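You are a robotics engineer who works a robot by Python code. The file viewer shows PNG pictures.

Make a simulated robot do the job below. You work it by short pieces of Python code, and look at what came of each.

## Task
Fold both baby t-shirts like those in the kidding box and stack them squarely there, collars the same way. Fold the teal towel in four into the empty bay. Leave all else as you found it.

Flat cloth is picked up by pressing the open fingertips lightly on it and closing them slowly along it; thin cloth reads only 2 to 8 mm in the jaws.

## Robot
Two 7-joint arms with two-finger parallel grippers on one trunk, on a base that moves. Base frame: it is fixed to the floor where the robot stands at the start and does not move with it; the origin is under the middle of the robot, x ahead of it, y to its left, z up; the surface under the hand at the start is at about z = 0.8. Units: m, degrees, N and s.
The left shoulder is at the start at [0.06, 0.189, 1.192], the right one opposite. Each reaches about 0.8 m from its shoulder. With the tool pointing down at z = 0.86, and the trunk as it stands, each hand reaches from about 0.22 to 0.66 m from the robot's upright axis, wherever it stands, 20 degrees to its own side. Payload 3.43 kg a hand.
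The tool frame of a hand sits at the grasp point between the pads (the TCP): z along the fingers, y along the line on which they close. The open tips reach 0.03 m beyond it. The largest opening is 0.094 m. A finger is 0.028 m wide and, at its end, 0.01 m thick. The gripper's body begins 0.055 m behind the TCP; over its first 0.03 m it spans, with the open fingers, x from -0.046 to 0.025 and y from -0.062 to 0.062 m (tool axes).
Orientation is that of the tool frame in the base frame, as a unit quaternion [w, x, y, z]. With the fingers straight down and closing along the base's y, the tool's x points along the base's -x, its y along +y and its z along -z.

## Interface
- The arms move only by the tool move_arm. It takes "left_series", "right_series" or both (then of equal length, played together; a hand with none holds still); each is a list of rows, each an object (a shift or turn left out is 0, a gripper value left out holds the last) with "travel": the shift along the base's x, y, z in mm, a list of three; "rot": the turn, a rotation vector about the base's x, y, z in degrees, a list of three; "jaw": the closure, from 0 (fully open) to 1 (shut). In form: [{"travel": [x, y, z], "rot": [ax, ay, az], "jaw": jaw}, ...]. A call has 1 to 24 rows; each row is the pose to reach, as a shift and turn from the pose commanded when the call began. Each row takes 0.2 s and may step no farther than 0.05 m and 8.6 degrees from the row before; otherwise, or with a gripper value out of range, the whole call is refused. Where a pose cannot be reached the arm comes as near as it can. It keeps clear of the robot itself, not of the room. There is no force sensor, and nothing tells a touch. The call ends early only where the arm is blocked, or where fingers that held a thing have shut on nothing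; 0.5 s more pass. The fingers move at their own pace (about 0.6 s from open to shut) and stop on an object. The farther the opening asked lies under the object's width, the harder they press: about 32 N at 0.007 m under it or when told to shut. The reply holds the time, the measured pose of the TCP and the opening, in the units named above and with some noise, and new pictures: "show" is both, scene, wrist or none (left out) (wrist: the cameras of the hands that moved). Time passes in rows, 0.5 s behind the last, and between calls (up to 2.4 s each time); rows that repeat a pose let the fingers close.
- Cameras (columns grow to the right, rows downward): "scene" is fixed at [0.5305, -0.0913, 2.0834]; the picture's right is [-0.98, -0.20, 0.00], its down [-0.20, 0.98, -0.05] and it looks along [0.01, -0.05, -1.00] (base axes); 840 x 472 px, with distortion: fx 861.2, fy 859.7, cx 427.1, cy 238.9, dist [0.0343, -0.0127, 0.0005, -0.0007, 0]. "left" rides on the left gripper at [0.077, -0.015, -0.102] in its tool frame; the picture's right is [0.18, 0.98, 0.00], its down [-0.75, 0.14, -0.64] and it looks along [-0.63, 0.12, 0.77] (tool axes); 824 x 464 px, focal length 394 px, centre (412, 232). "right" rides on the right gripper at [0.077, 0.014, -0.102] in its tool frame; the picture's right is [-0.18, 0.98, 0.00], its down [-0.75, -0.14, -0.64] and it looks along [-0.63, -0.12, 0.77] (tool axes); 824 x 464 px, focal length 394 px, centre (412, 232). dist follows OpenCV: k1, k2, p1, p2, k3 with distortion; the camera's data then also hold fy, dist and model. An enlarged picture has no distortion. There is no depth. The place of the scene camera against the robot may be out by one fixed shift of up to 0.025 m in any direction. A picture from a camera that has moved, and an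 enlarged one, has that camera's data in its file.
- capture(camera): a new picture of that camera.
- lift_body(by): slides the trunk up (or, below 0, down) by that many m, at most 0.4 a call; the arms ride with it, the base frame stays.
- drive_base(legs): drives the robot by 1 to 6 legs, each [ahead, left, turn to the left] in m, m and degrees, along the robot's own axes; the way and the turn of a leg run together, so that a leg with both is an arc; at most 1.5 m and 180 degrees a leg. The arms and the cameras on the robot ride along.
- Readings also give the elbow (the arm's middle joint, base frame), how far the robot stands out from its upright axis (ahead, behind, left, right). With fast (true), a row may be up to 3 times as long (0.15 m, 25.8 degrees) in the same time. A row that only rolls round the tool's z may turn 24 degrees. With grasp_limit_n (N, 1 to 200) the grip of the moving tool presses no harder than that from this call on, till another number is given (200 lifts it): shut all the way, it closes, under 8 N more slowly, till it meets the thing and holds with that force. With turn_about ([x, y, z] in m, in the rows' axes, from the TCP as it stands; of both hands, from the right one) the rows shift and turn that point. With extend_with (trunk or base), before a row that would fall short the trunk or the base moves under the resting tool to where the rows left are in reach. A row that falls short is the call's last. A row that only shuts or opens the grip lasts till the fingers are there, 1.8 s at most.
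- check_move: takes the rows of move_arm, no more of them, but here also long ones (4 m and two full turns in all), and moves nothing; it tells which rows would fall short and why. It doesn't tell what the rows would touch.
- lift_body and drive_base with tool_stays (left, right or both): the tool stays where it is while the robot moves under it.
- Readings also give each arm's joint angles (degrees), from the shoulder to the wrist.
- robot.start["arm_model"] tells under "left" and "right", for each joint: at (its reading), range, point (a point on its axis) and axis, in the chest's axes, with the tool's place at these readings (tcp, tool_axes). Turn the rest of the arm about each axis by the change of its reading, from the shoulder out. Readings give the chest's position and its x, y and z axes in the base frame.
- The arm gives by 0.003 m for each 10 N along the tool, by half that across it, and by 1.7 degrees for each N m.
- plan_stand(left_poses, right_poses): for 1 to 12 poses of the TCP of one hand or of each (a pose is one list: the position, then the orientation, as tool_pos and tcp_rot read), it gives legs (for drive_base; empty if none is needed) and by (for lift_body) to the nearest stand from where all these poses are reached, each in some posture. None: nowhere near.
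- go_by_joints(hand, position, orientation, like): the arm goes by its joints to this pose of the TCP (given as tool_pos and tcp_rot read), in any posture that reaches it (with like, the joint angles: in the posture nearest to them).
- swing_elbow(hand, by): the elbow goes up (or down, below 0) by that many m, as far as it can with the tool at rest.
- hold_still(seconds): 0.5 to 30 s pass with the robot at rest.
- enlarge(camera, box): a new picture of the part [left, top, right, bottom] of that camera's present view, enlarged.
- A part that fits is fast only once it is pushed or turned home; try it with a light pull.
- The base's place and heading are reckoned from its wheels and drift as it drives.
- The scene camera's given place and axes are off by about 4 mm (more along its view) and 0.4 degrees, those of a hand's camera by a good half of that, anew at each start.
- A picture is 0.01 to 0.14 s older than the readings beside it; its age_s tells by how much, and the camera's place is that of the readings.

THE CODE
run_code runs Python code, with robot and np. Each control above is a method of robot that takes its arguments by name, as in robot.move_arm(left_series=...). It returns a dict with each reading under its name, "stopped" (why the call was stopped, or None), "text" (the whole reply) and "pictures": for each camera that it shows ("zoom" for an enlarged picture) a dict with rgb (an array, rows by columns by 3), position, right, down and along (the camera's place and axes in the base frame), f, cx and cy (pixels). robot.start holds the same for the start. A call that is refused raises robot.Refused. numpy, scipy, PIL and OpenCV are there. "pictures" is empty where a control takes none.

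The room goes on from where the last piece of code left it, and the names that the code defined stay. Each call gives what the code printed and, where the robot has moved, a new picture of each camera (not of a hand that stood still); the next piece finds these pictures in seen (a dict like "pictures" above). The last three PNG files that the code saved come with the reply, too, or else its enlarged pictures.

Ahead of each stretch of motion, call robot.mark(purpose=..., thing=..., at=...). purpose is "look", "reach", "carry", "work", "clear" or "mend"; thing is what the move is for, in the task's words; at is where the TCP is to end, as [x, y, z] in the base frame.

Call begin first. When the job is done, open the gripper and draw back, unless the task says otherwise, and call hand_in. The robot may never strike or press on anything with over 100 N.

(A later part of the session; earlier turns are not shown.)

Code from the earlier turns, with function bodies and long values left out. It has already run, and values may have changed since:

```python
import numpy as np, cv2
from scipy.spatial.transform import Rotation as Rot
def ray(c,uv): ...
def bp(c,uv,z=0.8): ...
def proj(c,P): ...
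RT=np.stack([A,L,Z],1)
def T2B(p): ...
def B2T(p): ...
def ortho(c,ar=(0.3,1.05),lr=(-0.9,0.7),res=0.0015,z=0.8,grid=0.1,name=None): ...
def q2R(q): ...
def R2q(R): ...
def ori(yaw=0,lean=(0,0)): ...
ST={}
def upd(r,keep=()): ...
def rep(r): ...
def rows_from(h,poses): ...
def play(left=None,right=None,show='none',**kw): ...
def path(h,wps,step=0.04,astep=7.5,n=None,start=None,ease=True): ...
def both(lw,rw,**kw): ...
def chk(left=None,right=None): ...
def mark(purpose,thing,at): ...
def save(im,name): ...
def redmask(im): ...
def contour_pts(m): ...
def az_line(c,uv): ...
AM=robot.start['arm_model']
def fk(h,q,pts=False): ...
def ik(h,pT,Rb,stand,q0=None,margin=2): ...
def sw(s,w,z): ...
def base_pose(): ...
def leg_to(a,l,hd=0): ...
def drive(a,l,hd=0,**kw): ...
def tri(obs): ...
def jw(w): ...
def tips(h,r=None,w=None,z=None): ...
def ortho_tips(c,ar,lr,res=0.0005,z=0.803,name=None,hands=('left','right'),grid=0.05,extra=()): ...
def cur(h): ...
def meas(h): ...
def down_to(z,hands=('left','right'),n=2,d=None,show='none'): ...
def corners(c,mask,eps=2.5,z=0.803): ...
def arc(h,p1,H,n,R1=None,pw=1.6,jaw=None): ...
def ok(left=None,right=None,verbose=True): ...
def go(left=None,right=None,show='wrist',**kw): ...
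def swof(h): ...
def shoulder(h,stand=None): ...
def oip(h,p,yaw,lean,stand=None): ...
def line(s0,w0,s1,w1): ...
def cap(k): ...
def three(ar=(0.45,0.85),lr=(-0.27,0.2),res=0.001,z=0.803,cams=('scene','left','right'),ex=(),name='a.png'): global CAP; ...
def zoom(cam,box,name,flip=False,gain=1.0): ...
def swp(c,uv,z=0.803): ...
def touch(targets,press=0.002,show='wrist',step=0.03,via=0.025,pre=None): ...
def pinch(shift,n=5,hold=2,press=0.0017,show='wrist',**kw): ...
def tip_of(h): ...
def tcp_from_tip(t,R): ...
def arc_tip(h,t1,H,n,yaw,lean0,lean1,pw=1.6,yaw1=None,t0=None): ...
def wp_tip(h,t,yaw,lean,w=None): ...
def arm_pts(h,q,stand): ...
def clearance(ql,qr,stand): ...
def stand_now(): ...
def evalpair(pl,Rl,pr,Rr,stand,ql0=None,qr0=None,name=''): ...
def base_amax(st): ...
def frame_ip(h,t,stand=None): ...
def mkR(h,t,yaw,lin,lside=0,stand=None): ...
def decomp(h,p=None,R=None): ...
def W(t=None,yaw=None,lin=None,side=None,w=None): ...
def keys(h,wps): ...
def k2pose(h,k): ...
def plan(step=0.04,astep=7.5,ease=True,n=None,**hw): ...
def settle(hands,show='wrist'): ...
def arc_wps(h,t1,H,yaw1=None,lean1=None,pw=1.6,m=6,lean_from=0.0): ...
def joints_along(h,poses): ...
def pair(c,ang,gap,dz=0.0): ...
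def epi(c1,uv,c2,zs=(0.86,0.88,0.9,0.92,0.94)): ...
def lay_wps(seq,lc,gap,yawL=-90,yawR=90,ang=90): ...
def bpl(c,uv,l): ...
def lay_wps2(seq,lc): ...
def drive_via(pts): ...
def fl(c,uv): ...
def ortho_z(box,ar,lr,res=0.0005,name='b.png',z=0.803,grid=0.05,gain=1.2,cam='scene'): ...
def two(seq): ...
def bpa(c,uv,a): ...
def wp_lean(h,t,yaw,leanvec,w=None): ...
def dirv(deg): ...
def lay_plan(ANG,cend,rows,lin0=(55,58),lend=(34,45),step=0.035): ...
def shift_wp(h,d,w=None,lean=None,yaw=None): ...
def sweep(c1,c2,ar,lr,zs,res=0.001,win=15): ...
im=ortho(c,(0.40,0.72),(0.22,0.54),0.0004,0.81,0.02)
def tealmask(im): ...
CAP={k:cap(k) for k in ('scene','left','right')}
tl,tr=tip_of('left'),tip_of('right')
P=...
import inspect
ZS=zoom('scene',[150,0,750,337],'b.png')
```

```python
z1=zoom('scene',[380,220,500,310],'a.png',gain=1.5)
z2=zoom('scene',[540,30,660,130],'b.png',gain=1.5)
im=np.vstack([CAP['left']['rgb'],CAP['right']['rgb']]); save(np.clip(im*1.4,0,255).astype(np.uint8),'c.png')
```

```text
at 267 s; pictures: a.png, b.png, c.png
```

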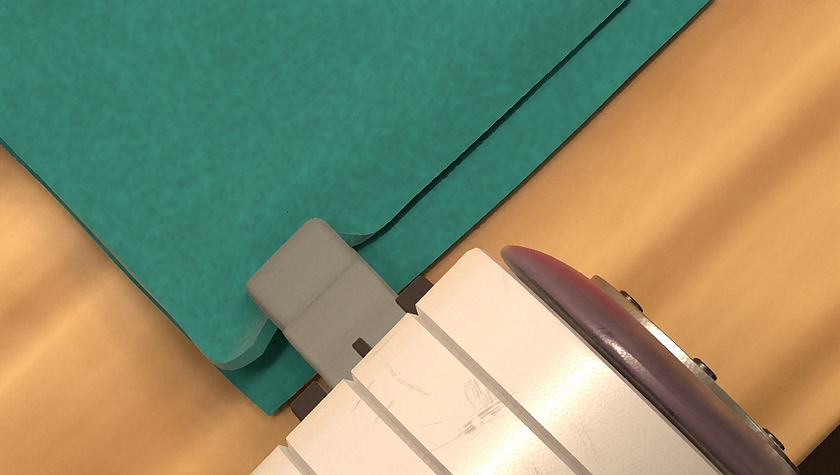

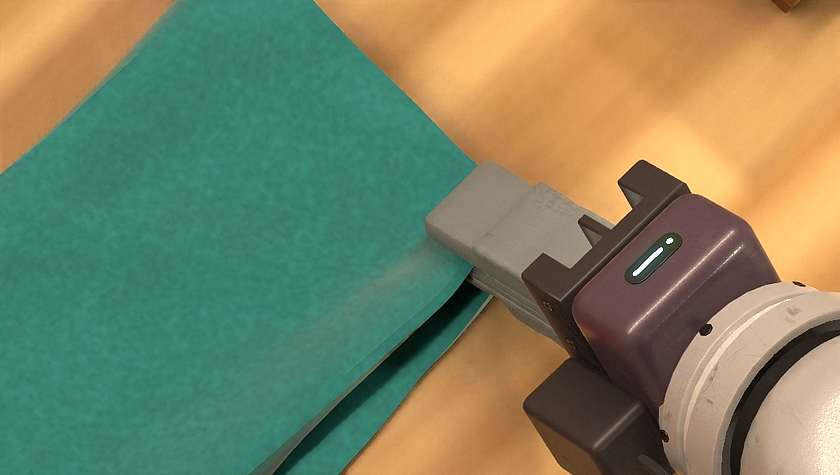

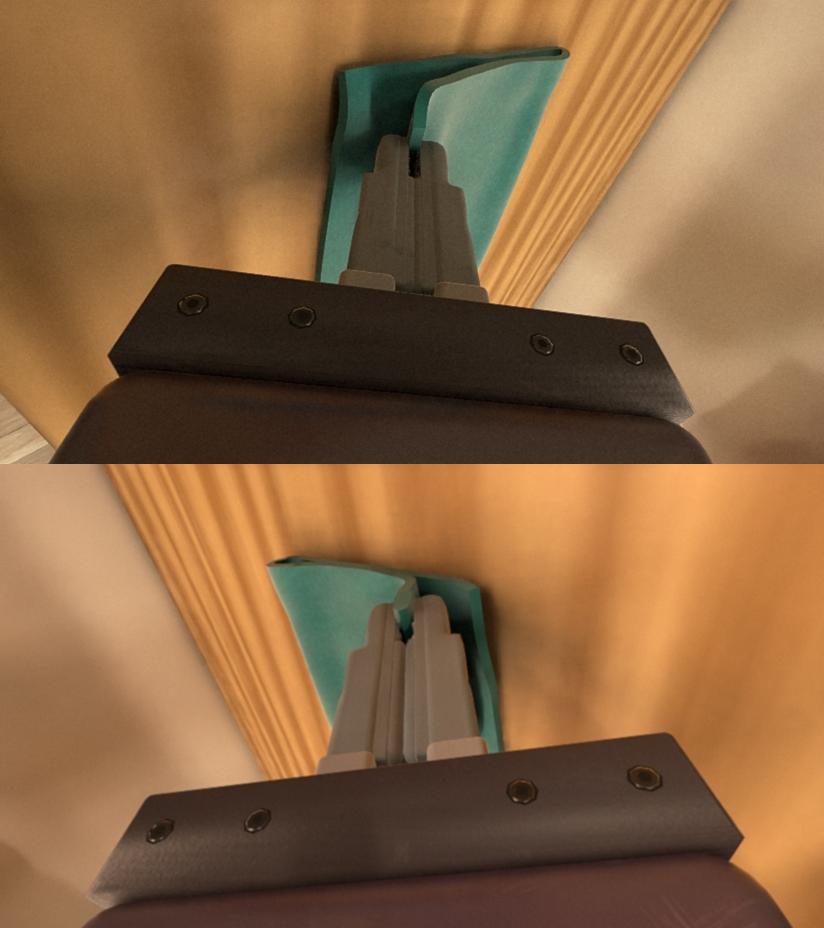

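```python
print(stand_now()); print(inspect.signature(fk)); print({h:np.round(AM[h]['range']).tolist() for h in AM})
import itertools,time
aN,aF=0.503,0.613
def keyposes(lean_end=30):
    out=[]
    for l_,z_,ln in [(-0.185,0.80,-4),(-0.12,0.92,-6),(0.035,0.99,-15),(0.17,0.92,-lean_end+4),(0.25,0.825,-lean_end),(0.285,0.83,-lean_end)]:
        out.append((l_,z_,ln))
    return out
def evalstand(st,lean_end=30,yF=-180,yN=0,lnear=6,lfar=0,verbose=False):
    ql=None;qr=None;worst=0;cl=9;mg=99
    for l_,z_,ln in keyposes(lean_end):
        RL=ori(yF,(lfar,ln)); RR=ori(yN,(lnear,ln))
        pL=np.array([aF,l_,z_])-0.03*(RT.T@RL)[:,2]; pR=np.array([aN,l_,z_])-0.03*(RT.T@RR)[:,2]
        if ql is None:
            ql=np.array([0,30,70,90,0,-30,-150.]); qr=np.array([0,30,70,90,0,-30,0.])
        ql,e1,e2=ik('left',pL,RL,st,ql); qr,e3,e4=ik('right',pR,RR,st,qr)
        c=clearance(ql,qr,st); worst=max(worst,e1,e2,e3,e4); cl=min(cl,c[0])
        for h,q in (('left',ql),('right',qr)):
            rg=np.array(AM[h]['range']); mg=min(mg,np.minimum(q-rg[:,0],rg[:,1]-q).min())
        if verbose: print(l_,np.round(ql),np.round(qr),round(e1,1),round(e3,1),c)
    return worst,cl,mg
cz=stand_now()[3]
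t0=time.time();res=[]
for hd in (-45,-35,-25,-15):
    for l0 in (0.05,0.12,0.19,0.25):
        for a0 in (0.08,0.125):
            st=(a0,l0,hd,cz)
            if base_amax(st)>0.475: continue
            res.append((st,)+evalstand(st))
for r in sorted(res,key=lambda r:(r[1]>1.5,-r[2])): print(np.round(r[0],3),round(r[1],1),r[2],round(r[3]))
print(time.time()-t0)
```

```text
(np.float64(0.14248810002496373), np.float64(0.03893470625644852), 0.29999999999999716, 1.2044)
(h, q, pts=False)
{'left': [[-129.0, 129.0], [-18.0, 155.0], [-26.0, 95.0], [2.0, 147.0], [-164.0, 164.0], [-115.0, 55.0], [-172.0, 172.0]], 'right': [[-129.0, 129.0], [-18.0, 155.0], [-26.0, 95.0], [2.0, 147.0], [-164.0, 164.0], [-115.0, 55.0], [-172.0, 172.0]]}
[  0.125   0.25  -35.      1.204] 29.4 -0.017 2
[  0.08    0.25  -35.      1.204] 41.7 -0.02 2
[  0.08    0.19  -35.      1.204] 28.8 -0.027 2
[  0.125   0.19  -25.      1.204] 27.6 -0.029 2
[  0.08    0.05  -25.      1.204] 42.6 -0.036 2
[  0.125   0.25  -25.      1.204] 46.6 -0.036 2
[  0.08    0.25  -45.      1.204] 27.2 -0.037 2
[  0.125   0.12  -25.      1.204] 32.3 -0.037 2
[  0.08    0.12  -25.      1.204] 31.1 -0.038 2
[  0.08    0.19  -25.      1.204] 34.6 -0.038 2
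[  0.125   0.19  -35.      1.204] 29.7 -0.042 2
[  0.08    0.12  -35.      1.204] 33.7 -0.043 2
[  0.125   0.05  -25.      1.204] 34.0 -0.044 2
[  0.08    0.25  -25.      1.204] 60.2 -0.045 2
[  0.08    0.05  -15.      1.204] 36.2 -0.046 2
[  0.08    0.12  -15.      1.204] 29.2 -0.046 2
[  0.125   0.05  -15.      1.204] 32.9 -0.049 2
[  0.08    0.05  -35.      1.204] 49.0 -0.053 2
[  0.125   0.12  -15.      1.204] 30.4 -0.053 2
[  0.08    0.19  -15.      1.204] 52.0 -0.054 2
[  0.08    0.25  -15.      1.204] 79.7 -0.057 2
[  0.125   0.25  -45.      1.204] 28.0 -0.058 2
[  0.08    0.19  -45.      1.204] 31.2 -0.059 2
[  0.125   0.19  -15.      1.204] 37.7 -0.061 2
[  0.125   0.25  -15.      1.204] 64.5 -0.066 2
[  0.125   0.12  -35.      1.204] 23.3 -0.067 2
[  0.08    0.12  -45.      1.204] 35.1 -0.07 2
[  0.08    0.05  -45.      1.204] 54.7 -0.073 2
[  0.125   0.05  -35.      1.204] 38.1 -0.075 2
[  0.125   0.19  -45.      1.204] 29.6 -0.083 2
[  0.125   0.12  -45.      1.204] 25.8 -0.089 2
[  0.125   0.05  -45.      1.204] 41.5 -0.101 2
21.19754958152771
at 267 s; pictures: none, as the robot has not moved
```

```python
for st in [(0.125,0.19,-35,cz),(0.125,0.12,-30,cz)]:
    print(evalstand(st,verbose=True))
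    print(evalstand(st,lean_end=10,verbose=True))
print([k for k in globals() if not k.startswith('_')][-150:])
```

```text
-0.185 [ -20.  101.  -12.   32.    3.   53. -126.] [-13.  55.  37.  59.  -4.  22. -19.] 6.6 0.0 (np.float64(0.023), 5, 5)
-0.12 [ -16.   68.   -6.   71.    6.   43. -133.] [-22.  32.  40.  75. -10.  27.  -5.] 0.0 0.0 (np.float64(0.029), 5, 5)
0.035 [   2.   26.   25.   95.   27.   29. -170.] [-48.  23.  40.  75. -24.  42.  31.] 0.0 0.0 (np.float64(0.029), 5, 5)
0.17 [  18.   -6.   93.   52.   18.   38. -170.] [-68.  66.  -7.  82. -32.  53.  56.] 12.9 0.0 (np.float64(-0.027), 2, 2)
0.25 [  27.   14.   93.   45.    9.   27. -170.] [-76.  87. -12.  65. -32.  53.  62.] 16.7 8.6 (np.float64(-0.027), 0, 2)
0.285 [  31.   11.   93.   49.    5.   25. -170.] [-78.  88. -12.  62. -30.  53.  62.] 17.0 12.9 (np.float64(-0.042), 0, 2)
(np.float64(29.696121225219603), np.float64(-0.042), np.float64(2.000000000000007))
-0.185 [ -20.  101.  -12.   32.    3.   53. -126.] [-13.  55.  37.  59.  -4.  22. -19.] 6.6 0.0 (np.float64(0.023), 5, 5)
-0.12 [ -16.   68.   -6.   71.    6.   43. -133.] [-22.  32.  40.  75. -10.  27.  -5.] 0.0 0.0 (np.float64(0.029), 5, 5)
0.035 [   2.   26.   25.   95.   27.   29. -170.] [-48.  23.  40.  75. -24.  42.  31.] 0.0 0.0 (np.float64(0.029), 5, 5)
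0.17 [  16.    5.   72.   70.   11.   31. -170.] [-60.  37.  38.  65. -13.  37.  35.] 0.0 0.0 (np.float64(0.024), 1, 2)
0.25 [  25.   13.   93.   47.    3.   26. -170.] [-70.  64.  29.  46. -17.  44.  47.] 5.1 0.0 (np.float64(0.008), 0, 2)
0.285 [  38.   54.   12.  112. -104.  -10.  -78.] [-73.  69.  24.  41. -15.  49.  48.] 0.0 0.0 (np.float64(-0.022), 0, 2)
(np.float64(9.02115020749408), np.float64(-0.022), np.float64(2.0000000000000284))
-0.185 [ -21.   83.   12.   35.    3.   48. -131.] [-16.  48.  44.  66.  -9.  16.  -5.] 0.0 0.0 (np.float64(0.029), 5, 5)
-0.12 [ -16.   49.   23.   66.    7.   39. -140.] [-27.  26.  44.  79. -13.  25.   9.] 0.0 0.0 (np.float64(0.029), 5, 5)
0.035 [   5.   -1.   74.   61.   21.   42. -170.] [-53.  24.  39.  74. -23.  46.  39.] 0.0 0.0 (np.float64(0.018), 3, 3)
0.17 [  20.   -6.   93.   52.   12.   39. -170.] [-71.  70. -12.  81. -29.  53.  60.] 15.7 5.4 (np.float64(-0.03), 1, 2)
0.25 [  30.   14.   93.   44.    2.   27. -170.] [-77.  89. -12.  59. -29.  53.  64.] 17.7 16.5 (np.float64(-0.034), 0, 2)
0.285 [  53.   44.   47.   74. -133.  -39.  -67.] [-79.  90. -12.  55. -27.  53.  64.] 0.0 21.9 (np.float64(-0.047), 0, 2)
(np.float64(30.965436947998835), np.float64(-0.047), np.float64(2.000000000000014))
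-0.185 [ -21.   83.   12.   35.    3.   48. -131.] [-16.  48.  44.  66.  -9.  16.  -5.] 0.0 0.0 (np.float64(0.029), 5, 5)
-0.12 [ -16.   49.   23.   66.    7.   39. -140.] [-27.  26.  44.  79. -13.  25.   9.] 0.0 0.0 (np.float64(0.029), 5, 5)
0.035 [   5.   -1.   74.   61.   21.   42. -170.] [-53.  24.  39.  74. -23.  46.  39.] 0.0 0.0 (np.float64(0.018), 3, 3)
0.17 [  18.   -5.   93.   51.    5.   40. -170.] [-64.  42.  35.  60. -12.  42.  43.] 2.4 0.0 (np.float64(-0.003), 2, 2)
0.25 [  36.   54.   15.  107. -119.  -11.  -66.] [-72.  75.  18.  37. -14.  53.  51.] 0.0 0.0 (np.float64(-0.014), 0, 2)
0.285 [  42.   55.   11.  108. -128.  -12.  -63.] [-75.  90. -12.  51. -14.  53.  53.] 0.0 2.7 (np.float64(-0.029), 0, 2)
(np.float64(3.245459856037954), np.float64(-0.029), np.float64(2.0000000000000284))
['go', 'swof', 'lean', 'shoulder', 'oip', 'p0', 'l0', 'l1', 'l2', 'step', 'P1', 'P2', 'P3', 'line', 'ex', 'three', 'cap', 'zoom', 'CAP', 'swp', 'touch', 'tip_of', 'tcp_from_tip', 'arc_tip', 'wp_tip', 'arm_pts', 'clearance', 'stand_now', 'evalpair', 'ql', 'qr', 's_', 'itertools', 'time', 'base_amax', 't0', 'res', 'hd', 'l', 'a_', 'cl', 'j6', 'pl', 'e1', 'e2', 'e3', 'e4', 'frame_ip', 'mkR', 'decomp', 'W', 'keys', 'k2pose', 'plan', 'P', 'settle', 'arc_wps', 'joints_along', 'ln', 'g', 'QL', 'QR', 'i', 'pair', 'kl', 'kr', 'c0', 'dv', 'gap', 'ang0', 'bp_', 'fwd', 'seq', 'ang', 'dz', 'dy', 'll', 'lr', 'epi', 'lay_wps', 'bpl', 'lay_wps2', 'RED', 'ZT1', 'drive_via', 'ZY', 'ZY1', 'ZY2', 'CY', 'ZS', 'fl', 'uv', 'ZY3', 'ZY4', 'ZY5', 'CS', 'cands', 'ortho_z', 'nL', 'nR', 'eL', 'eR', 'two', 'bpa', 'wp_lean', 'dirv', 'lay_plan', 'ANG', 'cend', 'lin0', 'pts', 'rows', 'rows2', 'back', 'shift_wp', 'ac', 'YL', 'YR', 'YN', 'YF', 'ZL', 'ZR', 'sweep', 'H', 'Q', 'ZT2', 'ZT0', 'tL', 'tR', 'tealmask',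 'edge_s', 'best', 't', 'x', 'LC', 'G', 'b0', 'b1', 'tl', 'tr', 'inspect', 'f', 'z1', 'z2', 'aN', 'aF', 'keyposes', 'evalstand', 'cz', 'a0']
at 267 s; pictures: none, as the robot has not moved
```

```python
def evalM(st,poses,lnear=6,lfar=0,verbose=False,yN=0,yF=180):
    ql=np.array([0,30,60,80,0,20,0.]); qr=np.array([0,30,40,70,0,20,-140.]); worst=0;cl=9;mg=99;J6=[]
    for l_,z_,ln in poses:
        RL=ori(yN,(lnear,ln)); RR=ori(yF,(lfar,ln))
        pL=np.array([aN,l_,z_])-0.03*(RT.T@RL)[:,2]; pR=np.array([aF,l_,z_])-0.03*(RT.T@RR)[:,2]
        ql,e1,e2=ik('left',pL,RL,st,ql); qr,e3,e4=ik('right',pR,RR,st,qr)
        c=clearance(ql,qr,st); worst=max(worst,e1,e2,e3,e4); cl=min(cl,c[0])
        for h,q in (('left',ql),('right',qr)):
            rg=np.array(AM[h]['range']); mg=min(mg,np.minimum(q-rg[:,0],rg[:,1]-q).min())
        if verbose: print(l_,np.round(ql),np.round(qr),round(e1,1),round(e3,1),c)
    return round(worst,1),cl,round(mg)
startP=[(0.255,0.80,4),(0.22,0.87,5),(0.15,0.93,8)]
endP=[(-0.08,0.92,18),(-0.15,0.86,26),(-0.185,0.825,30),(-0.21,0.84,28)]
for name,PP,ls in (('start',startP,(0.08,0.0,-0.08)),('end',endP,(-0.25,-0.32,-0.40,-0.46))):
    res=[]
    for hd in (15,25,35,45,55):
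        for l0 in ls:
            for a0 in (0.10,0.125):
                st=(a0,l0,hd,cz)
                if base_amax(st)>0.475: continue
                res.append((st,)+evalM(st,PP))
    print(name)
    for r in sorted(res,key=lambda r:(r[1]>1.0,-r[2] if r[1]<=1 else r[1]))[:14]: print(np.round(r[0],3),r[1:])
```

```text
start
[ 0.1    0.08  35.     1.204] (np.float64(0.0), np.float64(0.029), 2)
[ 0.125  0.08  35.     1.204] (np.float64(0.0), np.float64(0.029), 2)
[ 0.1    0.    35.     1.204] (np.float64(0.0), np.float64(0.029), 15)
[ 0.125  0.    35.     1.204] (np.float64(0.0), np.float64(0.029), 16)
[ 0.125 -0.08  35.     1.204] (np.float64(0.0), np.float64(0.029), 5)
[ 0.1    0.08  45.     1.204] (np.float64(0.0), np.float64(0.029), 2)
[ 0.125  0.08  45.     1.204] (np.float64(0.0), np.float64(0.029), 2)
[ 0.1    0.    45.     1.204] (np.float64(0.0), np.float64(0.029), 11)
[ 0.125  0.    45.     1.204] (np.float64(0.0), np.float64(0.029), 12)
[ 0.1   -0.08  45.     1.204] (np.float64(0.0), np.float64(0.029), 11)
[ 0.125 -0.08  45.     1.204] (np.float64(0.0), np.float64(0.029), 15)
[ 0.1    0.    55.     1.204] (np.float64(0.0), np.float64(0.029), 6)
[ 0.125  0.    55.     1.204] (np.float64(0.0), np.float64(0.029), 6)
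[ 0.1   -0.08  55.     1.204] (np.float64(0.0), np.float64(0.029), 13)
end
[ 0.125 -0.46  25.     1.204] (np.float64(0.0), np.float64(0.021), 2)
[ 0.1   -0.46  35.     1.204] (np.float64(1.4), np.float64(0.019), 2)
[ 0.125 -0.46  35.     1.204] (np.float64(1.5), np.float64(0.023), 2)
[ 0.1   -0.4   15.     1.204] (np.float64(2.0), np.float64(0.002), 2)
[ 0.125 -0.4   15.     1.204] (np.float64(2.3), np.float64(0.006), 2)
[ 0.1   -0.46  25.     1.204] (np.float64(2.7), np.float64(0.018), 2)
[ 0.1   -0.46  45.     1.204] (np.float64(3.4), np.float64(0.022), 2)
[ 0.1   -0.4   25.     1.204] (np.float64(3.7), np.float64(0.006), 2)
[ 0.125 -0.4   25.     1.204] (np.float64(3.8), np.float64(0.008), 2)
[ 0.125 -0.46  45.     1.204] (np.float64(4.6), np.float64(0.025), 2)
[ 0.1   -0.4   35.     1.204] (np.float64(5.5), np.float64(0.01), 2)
[ 0.125 -0.4   35.     1.204] (np.float64(6.7), np.float64(0.012), 2)
[ 0.1   -0.46  55.     1.204] (np.float64(7.4), np.float64(0.024), 2)
[ 0.1   -0.32  15.     1.204] (np.float64(7.7), np.float64(-0.014), 2)
at 267 s; pictures: none, as the robot has not moved
```

```python
print(evalM((0.125,-0.40,35,cz),endP,verbose=True))
for LE in (12,20):
  for czz in (cz,cz-0.06,cz+0.06):
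    eP=[(-0.08,0.92,LE*0.6),(-0.15,0.86,LE*0.9),(-0.185,0.825,LE),(-0.21,0.84,LE)]
    out=[]
    for hd in (25,35,45):
        for l0 in (-0.25,-0.32,-0.40):
            st=(0.12,l0,hd,czz); out.append((hd,l0)+tuple(float(x) for x in evalM(st,eP)))
    print(LE,round(czz,3),out)
```

```text
-0.08 [-27.  25.  56.  63. -33.  32.  20.] [ -13.   47.   33.   54.   22.   34. -149.] 0.0 0.0 (np.float64(0.028), 5, 5)
-0.15 [-41.  35.  62.  51. -46.  38.  44.] [  -4.   32.   85.   17.   37.   34. -170.] 0.0 0.0 (np.float64(0.027), 3, 2)
-0.185 [-47.  45.  60.  44. -49.  43.  52.] [  -1.   37.   93.    4.   36.   36. -170.] 0.0 5.6 (np.float64(0.013), 2, 2)
-0.21 [-50.  42.  59.  46. -45.  43.  51.] [   1.   30.   93.   13.   33.   36. -170.] 0.0 6.7 (np.float64(0.012), 2, 2)
(np.float64(6.7), np.float64(0.012), 2)
12 1.204 [(25, -0.25, 1.8, 0.001, 2.0), (25, -0.32, 0.0, 0.021, 2.0), (25, -0.4, 0.4, 0.028, 2.0), (35, -0.25, 4.0, 0.009, 2.0), (35, -0.32, 0.0, 0.023, 2.0), (35, -0.4, 0.0, 0.029, 7.0), (45, -0.25, 6.2, 0.022, 2.0), (45, -0.32, 1.3, 0.024, 2.0), (45, -0.4, 0.0, 0.029, 2.0)]
12 1.144 [(25, -0.25, 0.7, 0.008, 2.0), (25, -0.32, 0.0, 0.027, 2.0), (25, -0.4, 3.1, 0.025, 2.0), (35, -0.25, 2.9, 0.01, 2.0), (35, -0.32, 0.0, 0.029, 2.0), (35, -0.4, 0.0, 0.029, 2.0), (45, -0.25, 5.1, 0.012, 2.0), (45, -0.32, 0.0, 0.026, 2.0), (45, -0.4, 0.0, 0.029, 6.0)]
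12 1.264 [(25, -0.25, 2.2, -0.003, 2.0), (25, -0.32, 0.0, 0.014, 2.0), (25, -0.4, 0.0, 0.022, 2.0), (35, -0.25, 4.7, 0.008, 2.0), (35, -0.32, 0.0, 0.016, 2.0), (35, -0.4, 0.0, 0.029, 5.0), (45, -0.25, 7.0, 0.024, 2.0), (45, -0.32, 2.2, 0.023, 2.0), (45, -0.4, 0.0, 0.029, 2.0)]
20 1.204 [(25, -0.25, 8.7, -0.011, 2.0), (25, -0.32, 2.9, 0.005, 2.0), (25, -0.4, 0.0, 0.023, 2.0), (35, -0.25, 11.3, 0.003, 2.0), (35, -0.32, 5.9, 0.007, 2.0), (35, -0.4, 0.0, 0.025, 2.0), (45, -0.25, 13.6, 0.005, 2.0), (45, -0.32, 8.6, 0.018, 2.0), (45, -0.4, 2.3, 0.024, 2.0)]
20 1.144 [(25, -0.25, 7.5, -0.006, 2.0), (25, -0.32, 1.8, 0.007, 2.0), (25, -0.4, 0.0, 0.027, 2.0), (35, -0.25, 9.9, 0.001, 2.0), (35, -0.32, 4.4, 0.012, 2.0), (35, -0.4, 0.0, 0.028, 2.0), (45, -0.25, 12.2, 0.007, 2.0), (45, -0.32, 7.0, 0.015, 2.0), (45, -0.4, 0.7, 0.027, 2.0)]
20 1.264 [(25, -0.25, 9.1, -0.014, 2.0), (25, -0.32, 3.8, -0.001, 2.0), (25, -0.4, 0.0, 0.019, 2.0), (35, -0.25, 12.0, 0.002, 2.0), (35, -0.32, 6.4, 0.004, 2.0), (35, -0.4, 0.0, 0.02, 2.0), (45, -0.25, 14.5, 0.016, 2.0), (45, -0.32, 9.5, 0.016, 2.0), (45, -0.4, 3.0, 0.02, 2.0)]
at 267 s; pictures: none, as the robot has not moved
```

```python
kl=decomp('left');kr=decomp('right')
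def relplan(seq):
    lw=[];rw=[]
    for da,dz,ln,w,f in seq:
        lw.append(W(kl[:3]+[da,0,dz],-88,ln,0,w)); rw.append(W(kr[:3]+[da*f,0,dz],92,ln,0,w))
    return plan(0.012,5,left=lw,right=rw)
for name,seq in dict(
    pull=[(-0.012,0.0,44,0,0.8)],
    pull38=[(-0.012,0.0,38,0,0.8)],
    A=[(-0.012,0,40,0,.8),(-0.014,0.004,38,0.022,.8),(-0.032,0.018,34,0.024,.9),(-0.036,0.05,22,0.03,.9)],
    B=[(-0.012,0,36,0,.8),(-0.014,0.004,32,0.022,.8),(-0.030,0.018,24,0.024,.9),(-0.030,0.05,12,0.03,.9)],
    ).items():
    P=relplan(seq); print(name,len(P['left']),ok(**P))
    print(np.round(joints_along('left',P['left'])[-1]))
```

```text
pull 2 True
[  0.  34.  76.  97.   0. -72. -88.]
pull38 2 True
[  0.  32.  72. 101.   0. -62. -88.]
A 7 True
[  0.  18.  58. 118.   0. -35. -88.]
B 7 True
[  0.  19.  51. 114.  -0. -16. -88.]
at 267 s; pictures: scene
```

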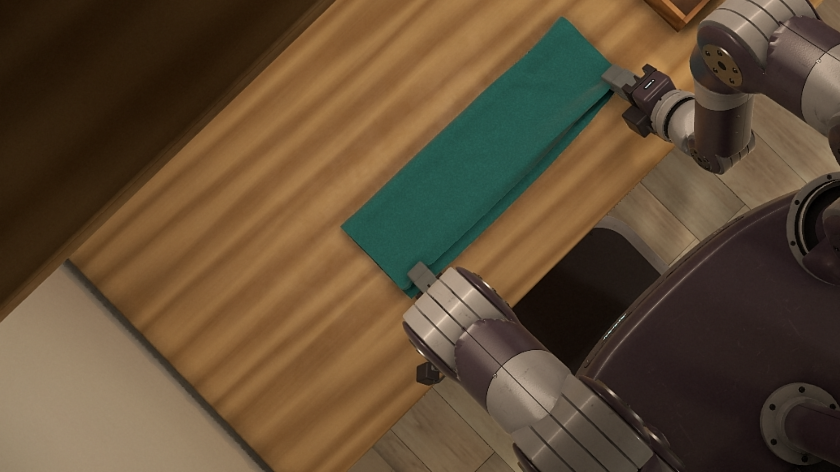

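```python
mark('work','teal towel',[0.495,0.03,0.845])
lw=[W(kl[:3]+[-0.013,0,-0.002],-88,41,0,0)]; rw=[W(kr[:3]+[-0.010,0,-0.002],92,41,0,0)]
P=plan(0.006,3,left=lw,right=rw); go(**P,show='none')
mark('clear','teal towel',[0.49,0.03,0.90])
lw=[];rw=[]
for da,dz,ln,w,f in [(-0.014,0.003,39,0.02,.8),(-0.032,0.016,34,0.024,.9),(-0.036,0.055,20,0.034,.9)]:
    lw.append(W(kl[:3]+[da,0,dz],-88,ln,0,w)); rw.append(W(kr[:3]+[da*f,0,dz],92,ln,0,w))
P=plan(0.012,5,left=lw,right=rw); go(**P,show='wrist')
ZS=zoom('scene',[300,0,700,330],'b.png')
save(ortho(ZS,(0.43,0.70),(-0.25,0.31),0.0005,0.808,grid=0.05),'a.png')
```

```text
left tcp [0.4741 0.2309 0.8448] z [ 0.65  0.01 -0.76] y [0.76 0.03 0.65] w 0.0026 J [1.6, 33.0, 74.3, 99.2, -1.0, -67.5, -89.0] elb [0.43 0.23 1.26]
right tcp [ 0.4853 -0.1729  0.8374] z [ 0.65 -0.06 -0.76] y [-0.76 -0.05 -0.65] w 0.0048 J [3.8, 35.2, 72.5, 97.2, 0.9, -65.8, -96.2] elb [ 0.43 -0.17  1.25]
t 268.2 base [0.1425 0.0389] 0.3 chest z 1.2044 stopped None
left tcp [0.4607 0.2311 0.9066] z [ 0.34  0.   -0.94] y [0.94 0.04 0.34] w 0.0348 J [1.2, 16.8, 55.5, 118.8, -0.7, -31.3, -88.8] elb [0.41 0.23 1.37]
right tcp [ 0.4731 -0.1734  0.9003] z [ 0.34 -0.03 -0.94] y [-0.94 -0.04 -0.34] w 0.0348 J [4.6, 18.8, 55.2, 116.0, 0.4, -30.1, -96.6] elb [ 0.41 -0.17  1.37]
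t 270.9 base [0.1425 0.0389] 0.3 chest z 1.2044 stopped None
at 271 s; pictures: scene, right, left, b.png, a.png
```

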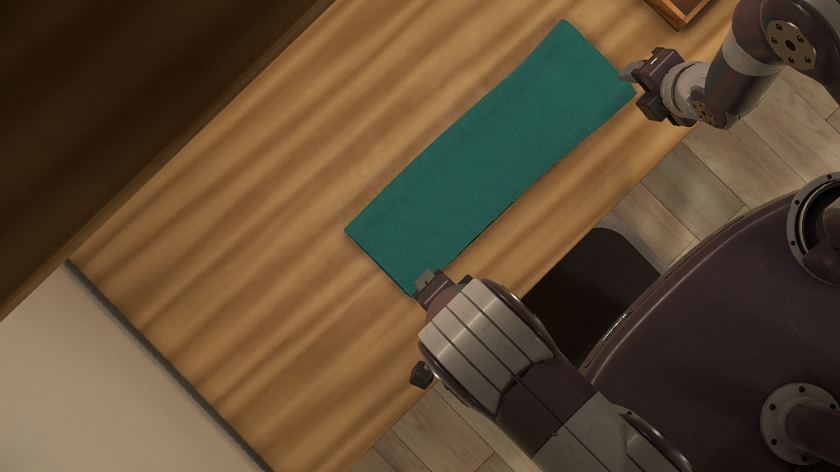

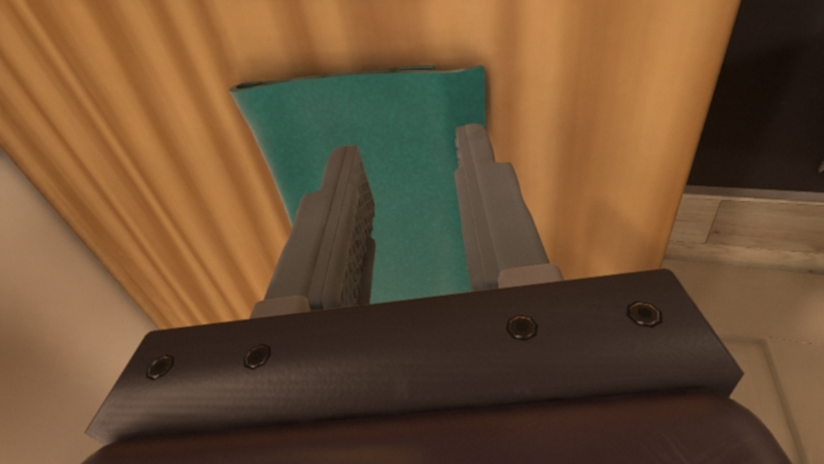

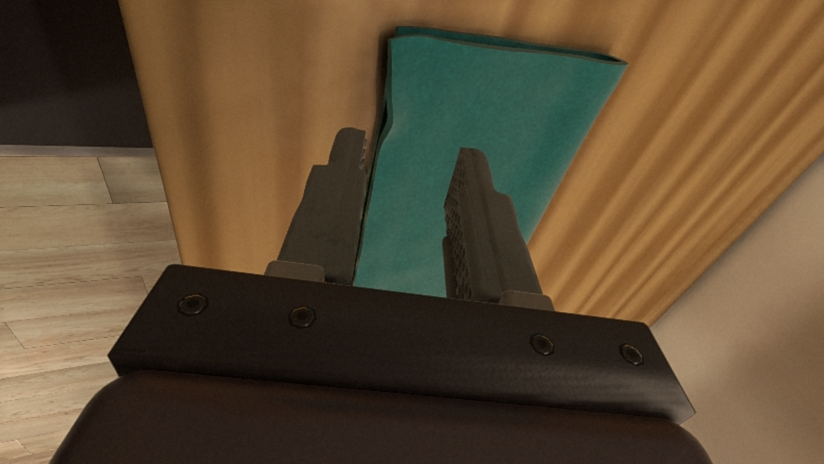

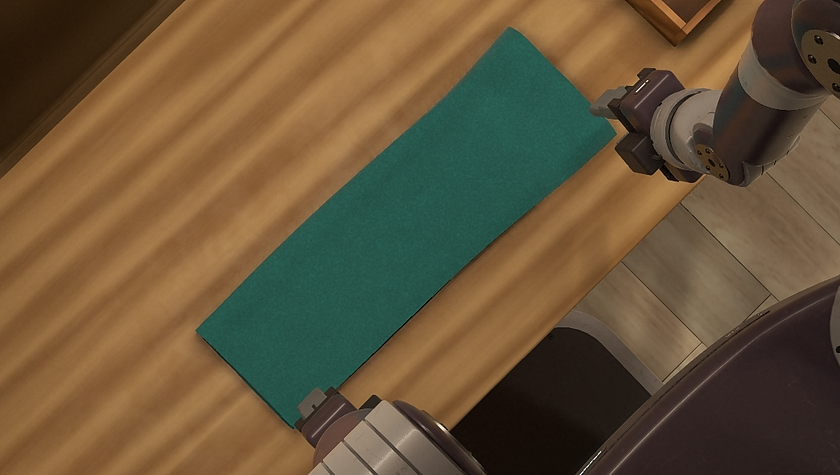

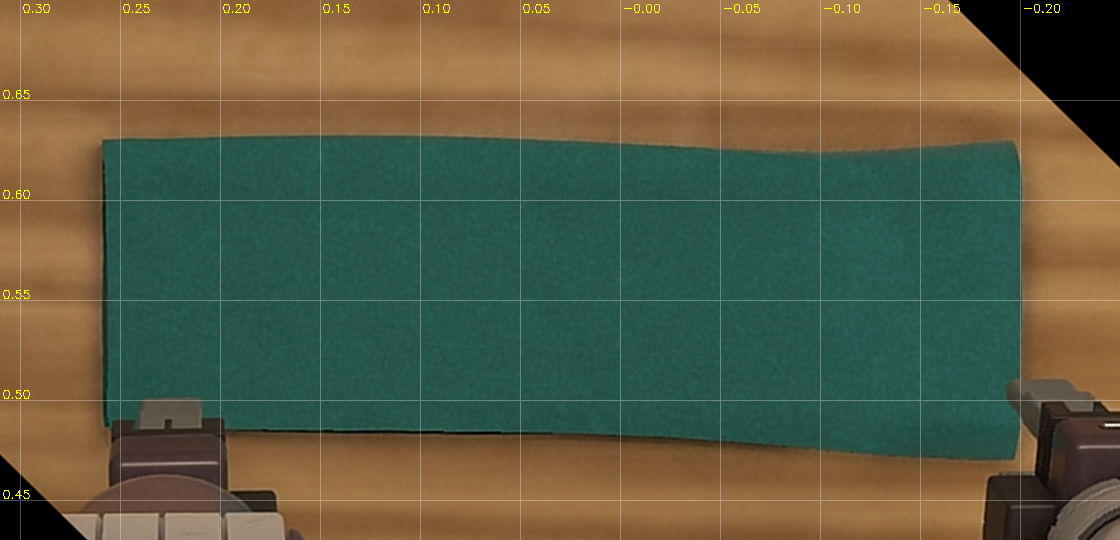

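```python
ZR=zoom('right',[215,30,515,200],'b.png',gain=1.5)
ZL=zoom('left',[360,5,660,175],'c.png',gain=1.7)
a1=ortho(ZR,(0.44,0.66),(-0.24,-0.10),0.0003,0.804,grid=0.02); a2=ortho(ZL,(0.44,0.66),(0.16,0.30),0.0003,0.806,grid=0.02)
save(np.clip(np.hstack([a2,a1])*1.4,0,255).astype(np.uint8),'a.png')
```

```text
at 271 s; pictures: b.png, c.png, a.png
```

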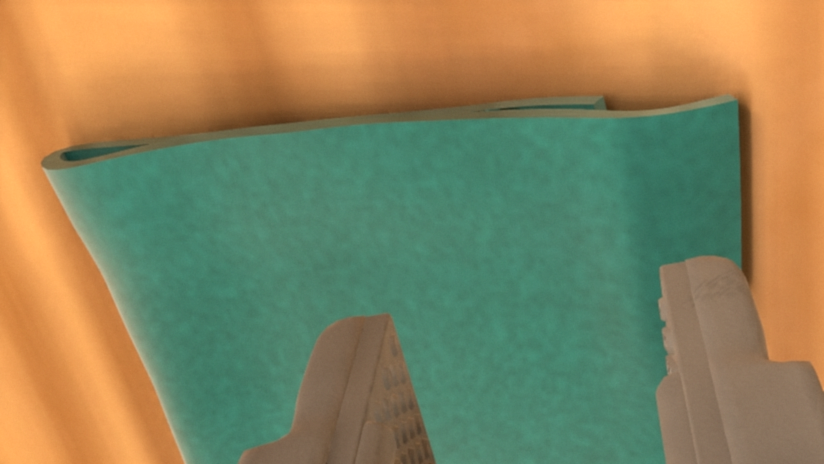

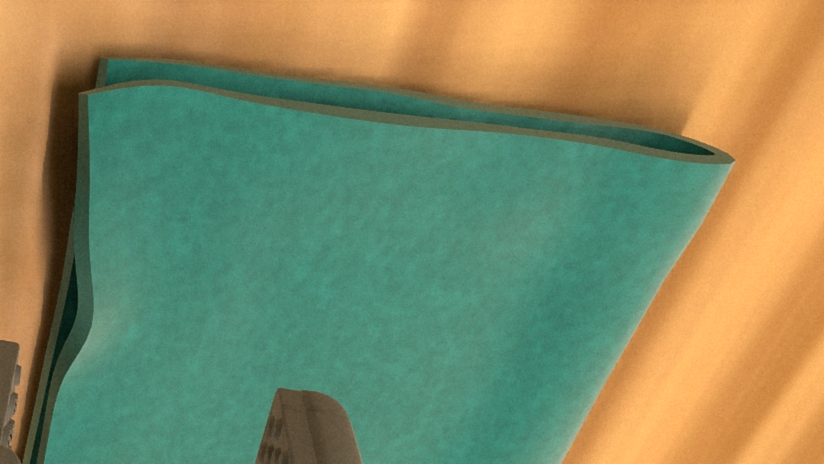

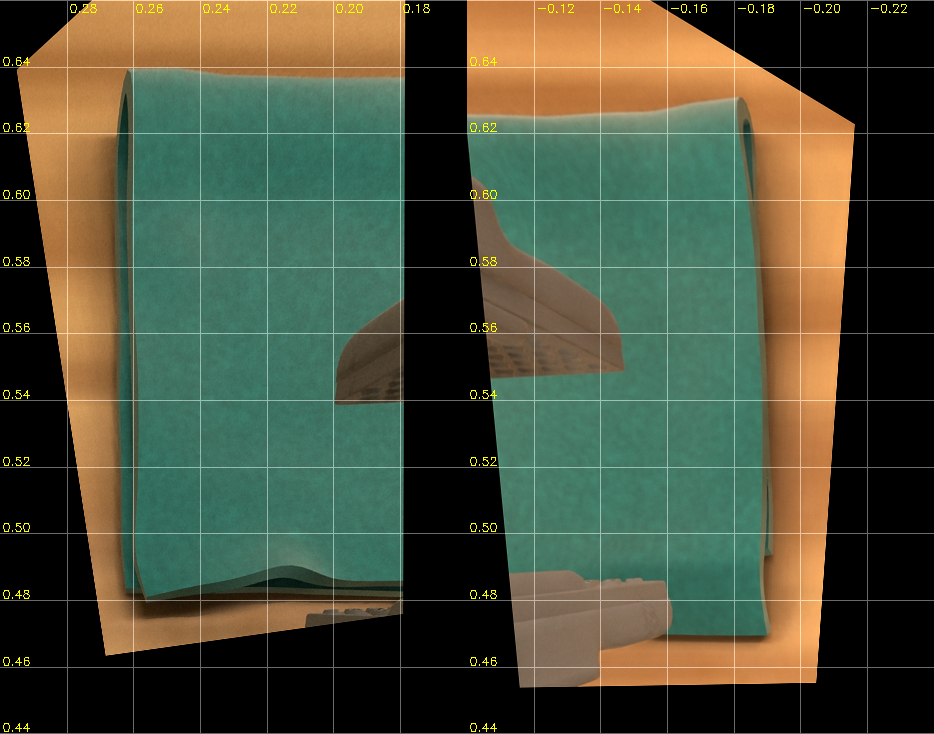

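```python
mark('reach','teal towel',[0.578,-0.166,0.833])
P=plan(0.03,6,right=[W(np.array([0.555,-0.167,0.845]),90,5,0,0.012),W(np.array([0.578,-0.166,0.812]),90,0,0,0.012),W(np.array([0.578,-0.166,0.804]),90,0,0,0.012)])
go(**P,show='none')
def settle2(hands,st=0.002,show='none',thr=0.0006):
    for it in range(7):
        d={h:meas(h)[2]-cur(h)[2] for h in hands}; print('give',{h:round(float(v),4) for h,v in d.items()},{h:round(float(cur(h)[2]-0.03),4) for h in hands})
        need={h:cur(h)[2]-st for h in d if d[h]<thr}
        if not need: break
        play(show=show,**{h:[(T2B(np.r_[cur(h)[:2],z]),ST[h]['R'],ST[h]['jaw'])] for h,z in need.items()})
print(meas('right'),cur('right'))
ZR=zoom('right',[112,60,712,400],'b.png',gain=1.4)
```

```text
left tcp [0.4603 0.2312 0.9067] z [ 0.34  0.   -0.94] y [0.94 0.04 0.34] w 0.0348 J [1.2, 16.8, 55.6, 118.9, -0.7, -31.5, -88.8] elb [0.41 0.23 1.37]
right tcp [ 0.5771 -0.1648  0.8341] z [ 0. -0. -1.] y [-1.  0. -0.] w 0.0118 J [2.2, 49.9, 31.3, 86.7, -0.3, 12.0, -91.5] elb [ 0.48 -0.16  1.3 ]
t 272.9 base [0.1425 0.0389] 0.3 chest z 1.2044 stopped None
[ 0.5771 -0.1648  0.8341] [ 0.578 -0.166  0.834]
at 273 s; pictures: scene, right, b.png
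```

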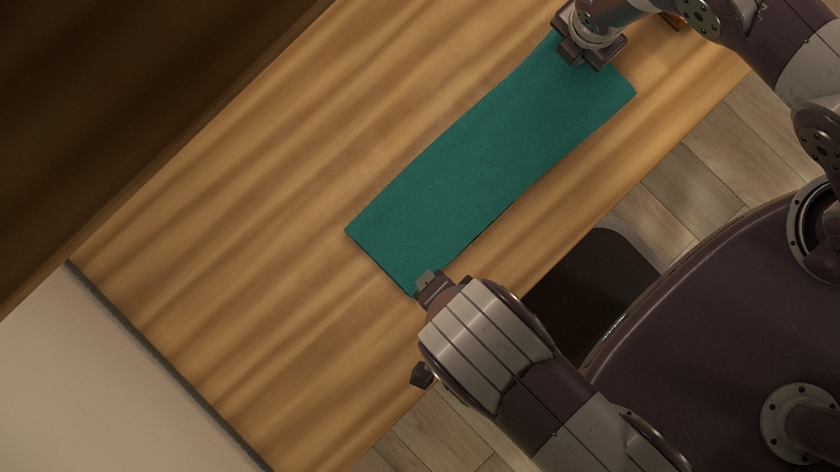

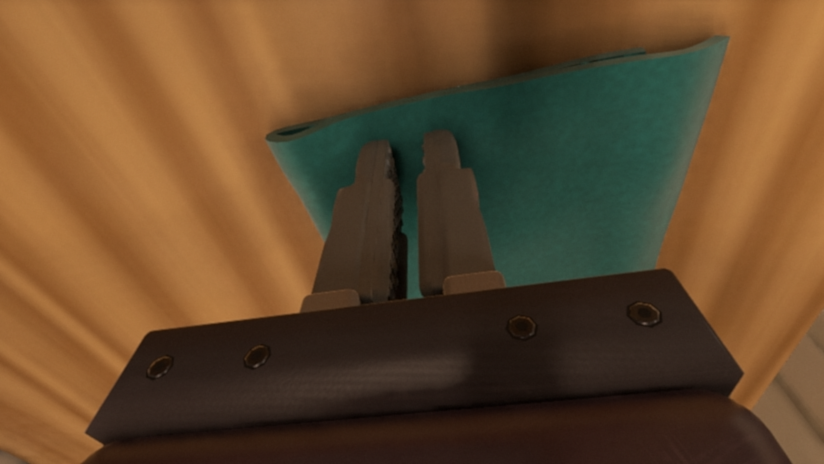

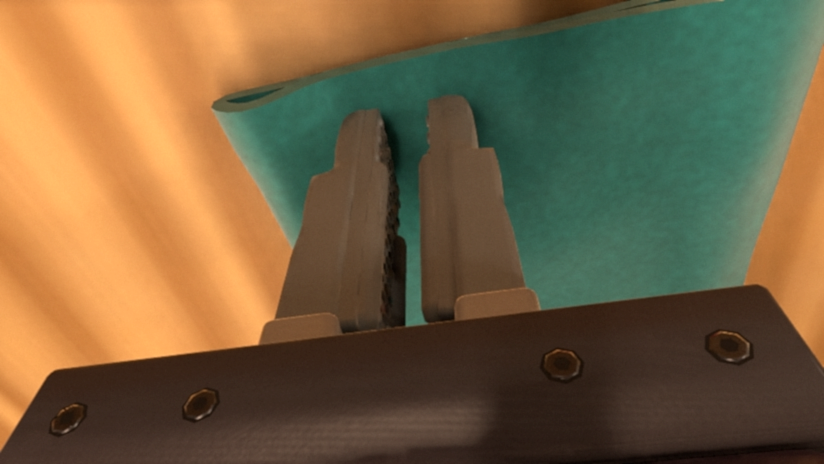

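```python
def rview(name='a.png'):
    c=zoom('right',[230,0,824,335],'tmp.png')
    return np.clip(ortho(c,(0.44,0.68),(-0.23,-0.10),0.0004,0.804,grid=0.02)*1.5,0,255).astype(np.uint8)
v0=rview()
mark('work','teal towel',[0.588,-0.166,0.830])
p=cur('right').copy(); R_=ST['right']['R']; j_=ST['right']['jaw']
rows=[(T2B(p+[0,0,-0.002]),R_,j_),(T2B(p+[0,0,-0.0035]),R_,j_)]+[(T2B(p+[d,0,-0.0035]),R_,j_) for d in (0.003,0.007,0.010)]
go(right=rows,show='none'); print(meas('right'),cur('right'))
v1=rview(); save(np.hstack([v0,v1]),'a.png')
```

```text
left tcp [0.4605 0.2313 0.9066] z [ 0.34  0.   -0.94] y [0.94 0.04 0.34] w 0.0348 J [1.2, 16.8, 55.6, 118.8, -0.7, -31.4, -88.8] elb [0.41 0.23 1.37]
right tcp [ 0.5872 -0.1648  0.8321] z [-0. -0. -1.] y [-1.  0.  0.] w 0.0118 J [2.1, 51.6, 30.1, 84.3, -0.3, 14.0, -91.5] elb [ 0.49 -0.16  1.29]
t 274.2 base [0.1425 0.0389] 0.3 chest z 1.2044 stopped None
[ 0.5872 -0.1648  0.8321] [ 0.588  -0.166   0.8305]
at 274 s; pictures: scene, right, tmp.png, a.png
```

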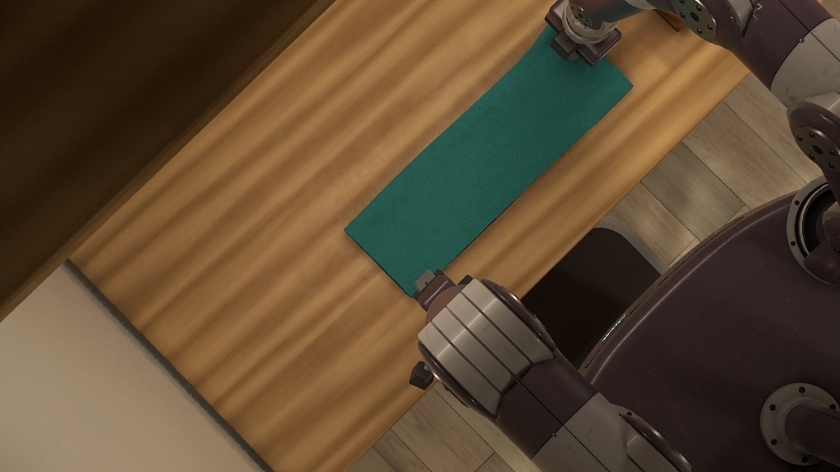

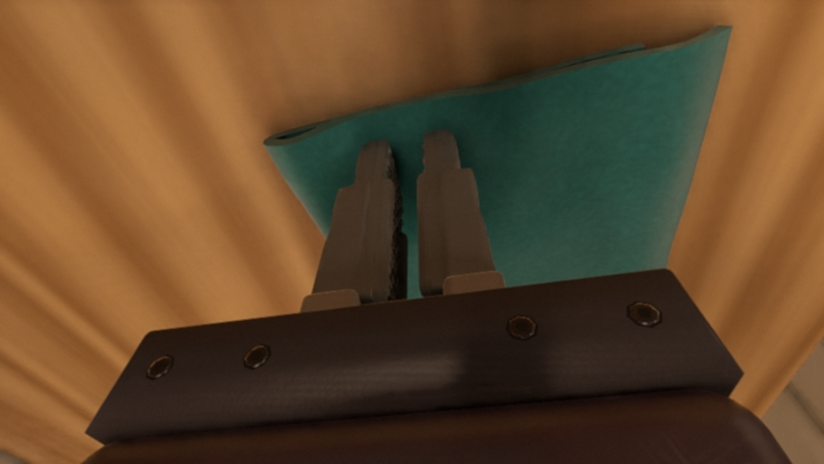

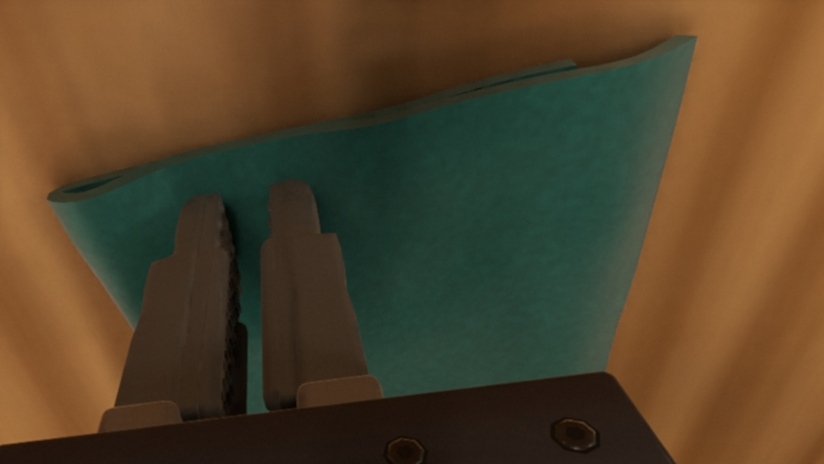

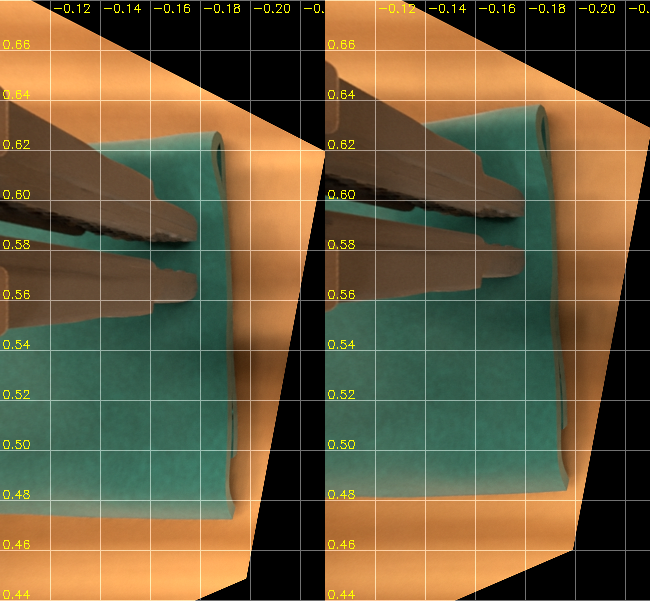

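```python
aN,aF=0.502,0.612
startP=[(0.247,0.86,-7),(0.247,0.80,-7),(0.233,0.80,-7),(0.21,0.88,0),(0.16,0.94,6)]
for hd in (35,42,50):
    for l0 in (0.0,-0.05,-0.10):
        st=(0.12,l0,hd,cz); print(np.round(st,3),round(base_amax(st),3),evalM(st,startP))
print(evalM((0.12,-0.05,42,cz),startP,verbose=True))
eP=[(-0.10,0.94,6),(-0.15,0.87,14),(-0.18,0.825,18),(-0.205,0.835,18)]
for hd in (35,42):
    for l0 in (-0.32,-0.36,-0.40):
        st=(0.12,l0,hd,cz); print(np.round(st,3),evalM(st,eP))
print(evalM((0.12,-0.38,38,cz),eP,verbose=True))
```

```text
[ 0.12   0.    35.     1.204] 0.461 (np.float64(0.0), np.float64(0.029), 3)
[ 0.12  -0.05  35.     1.204] 0.461 (np.float64(3.2), np.float64(0.025), 2)
[ 0.12  -0.1   35.     1.204] 0.461 (np.float64(13.2), np.float64(0.016), 2)
[ 0.12   0.    42.     1.204] 0.466 (np.float64(0.0), np.float64(0.029), 8)
[ 0.12  -0.05  42.     1.204] 0.466 (np.float64(0.0), np.float64(0.029), 2)
[ 0.12  -0.1   42.     1.204] 0.466 (np.float64(7.0), np.float64(0.022), 2)
[ 0.12   0.    50.     1.204] 0.465 (np.float64(0.0), np.float64(0.029), 13)
[ 0.12  -0.05  50.     1.204] 0.465 (np.float64(0.0), np.float64(0.029), 6)
[ 0.12  -0.1   50.     1.204] 0.465 (np.float64(1.5), np.float64(0.027), 2)
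0.247 [-24.  45.  43.  54.  15.  35. -31.] [ -11.   71.    8.   53.   -5.   53. -124.] 0.0 0.0 (np.float64(0.029), 5, 5)
0.247 [-24.  56.  42.  48.  17.  32. -32.] [ -11.   82.    6.   46.   -5.   52. -124.] 0.0 0.0 (np.float64(0.029), 5, 5)
0.233 [-25.  55.  43.  49.  17.  31. -31.] [ -10.   79.    9.   50.   -6.   48. -124.] 0.0 0.0 (np.float64(0.029), 5, 5)
0.21 [-32.  39.  45.  60.   2.  30. -12.] [  -6.   56.   16.   71.    0.   37. -132.] 0.0 0.0 (np.float64(0.029), 5, 5)
0.16 [-41.  28.  46.  65. -10.  35.   7.] [   0.   39.   20.   87.    9.   30. -146.] 0.0 0.0 (np.float64(0.029), 5, 5)
(np.float64(0.0), np.float64(0.029), 2)
[ 0.12  -0.32  35.     1.204] (np.float64(3.8), np.float64(0.01), 2)
[ 0.12  -0.36  35.     1.204] (np.float64(0.5), np.float64(0.019), 2)
[ 0.12  -0.4   35.     1.204] (np.float64(0.0), np.float64(0.028), 2)
[ 0.12  -0.32  42.     1.204] (np.float64(5.8), np.float64(0.016), 2)
[ 0.12  -0.36  42.     1.204] (np.float64(2.6), np.float64(0.02), 2)
[ 0.12  -0.4   42.     1.204] (np.float64(0.0), np.float64(0.028), 2)
-0.1 [-29.  28.  45.  68.  -9.  33.  -2.] [ -10.   44.   30.   59.    6.   43. -136.] 0.0 0.0 (np.float64(0.029), 5, 5)
-0.15 [-40.  35.  54.  58. -28.  31.  26.] [  -3.   39.   47.   61.   25.   26. -161.] 0.0 0.0 (np.float64(0.029), 5, 5)
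-0.18 [-46.  44.  55.  50. -36.  33.  38.] [   2.   33.   80.   31.   31.   29. -170.] 0.0 0.0 (np.float64(0.028), 2, 2)
-0.205 [-49.  43.  54.  50. -34.  35.  40.] [   5.   26.   91.   23.   28.   33. -170.] 0.0 0.0 (np.float64(0.024), 2, 2)
(np.float64(0.0), np.float64(0.024), 2)
at 274 s; pictures: none, as the robot has not moved
```

```python
mark('reach','teal towel',[0.557,0.247,0.83])
S1=(0.115,-0.035,42)
b,hd0=base_pose()
tgtR=np.array([0.635,0.17]); rel=Rot.from_rotvec([0,0,np.radians(hd0-S1[2])]).apply(np.r_[tgtR-S1[:2],0])[:2]+b; print(rel)
P=plan(0.04,8,left=[W(np.array([0.485,0.24,0.878]),-45,8,0,0.04),W(np.array([0.495,0.247,0.875]),0,0,0,0.04)],
       right=[W(np.array([0.592,-0.166,0.85]),96,0,0,0.025),W(np.r_[rel,0.885],138,0,0,0.04)])
print(np.round(joints_along('left',P['left'])[-1]),np.round(joints_along('right',P['right'])[-1]))
go(**P,show='none')
r=drive(*S1,tool_stays='left')
print(decomp('left'),decomp('right'))
```

```text
[ 0.6671 -0.1539]
[  3.  28.  40. 107.  -0.   6.  -4.] [   1.   51.   19.   75.    0.   34. -139.]
left tcp [0.495  0.2486 0.9048] z [ 0. -0. -1.] y [ 0.01  1.   -0.  ] w 0.0407 J [4.3, 31.9, 33.2, 111.5, 1.8, 3.2, -6.6] elb [0.44 0.24 1.38]
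right tcp [ 0.6665 -0.1525  0.9149] z [-0. -0. -1.] y [-0.67 -0.74  0.  ] w 0.04 J [0.2, 50.0, 22.0, 74.2, -0.3, 33.6, -137.6] elb [ 0.48 -0.15  1.33]
t 277.8 base [0.1425 0.0389] 0.3 chest z 1.2083 stopped None
left tcp [0.494  0.248  0.9042] z [ 0. -0. -1.] y [-0.  1. -0.] w 0.0407 J [-29.1, 55.7, 15.6, 74.9, 0.3, 33.5, -13.0] elb [0.32 0.21 1.32]
right tcp [0.6314 0.1698 0.9147] z [ 0. -0. -1.] y [-0.01 -1.    0.  ] w 0.04 J [0.3, 50.0, 22.0, 74.2, -0.3, 33.7, -137.6] elb [0.49 0.05 1.33]
t 283.9 base [ 0.1074 -0.0389] 41.8 chest z 1.2086 stopped None
[ 0.494   0.248   0.8742  0.1736  0.1227 -0.1058  0.04  ] [  0.6315   0.1698   0.8847 179.5586   0.057   -0.1517   0.04  ]
at 284 s; pictures: scene, right, left
```

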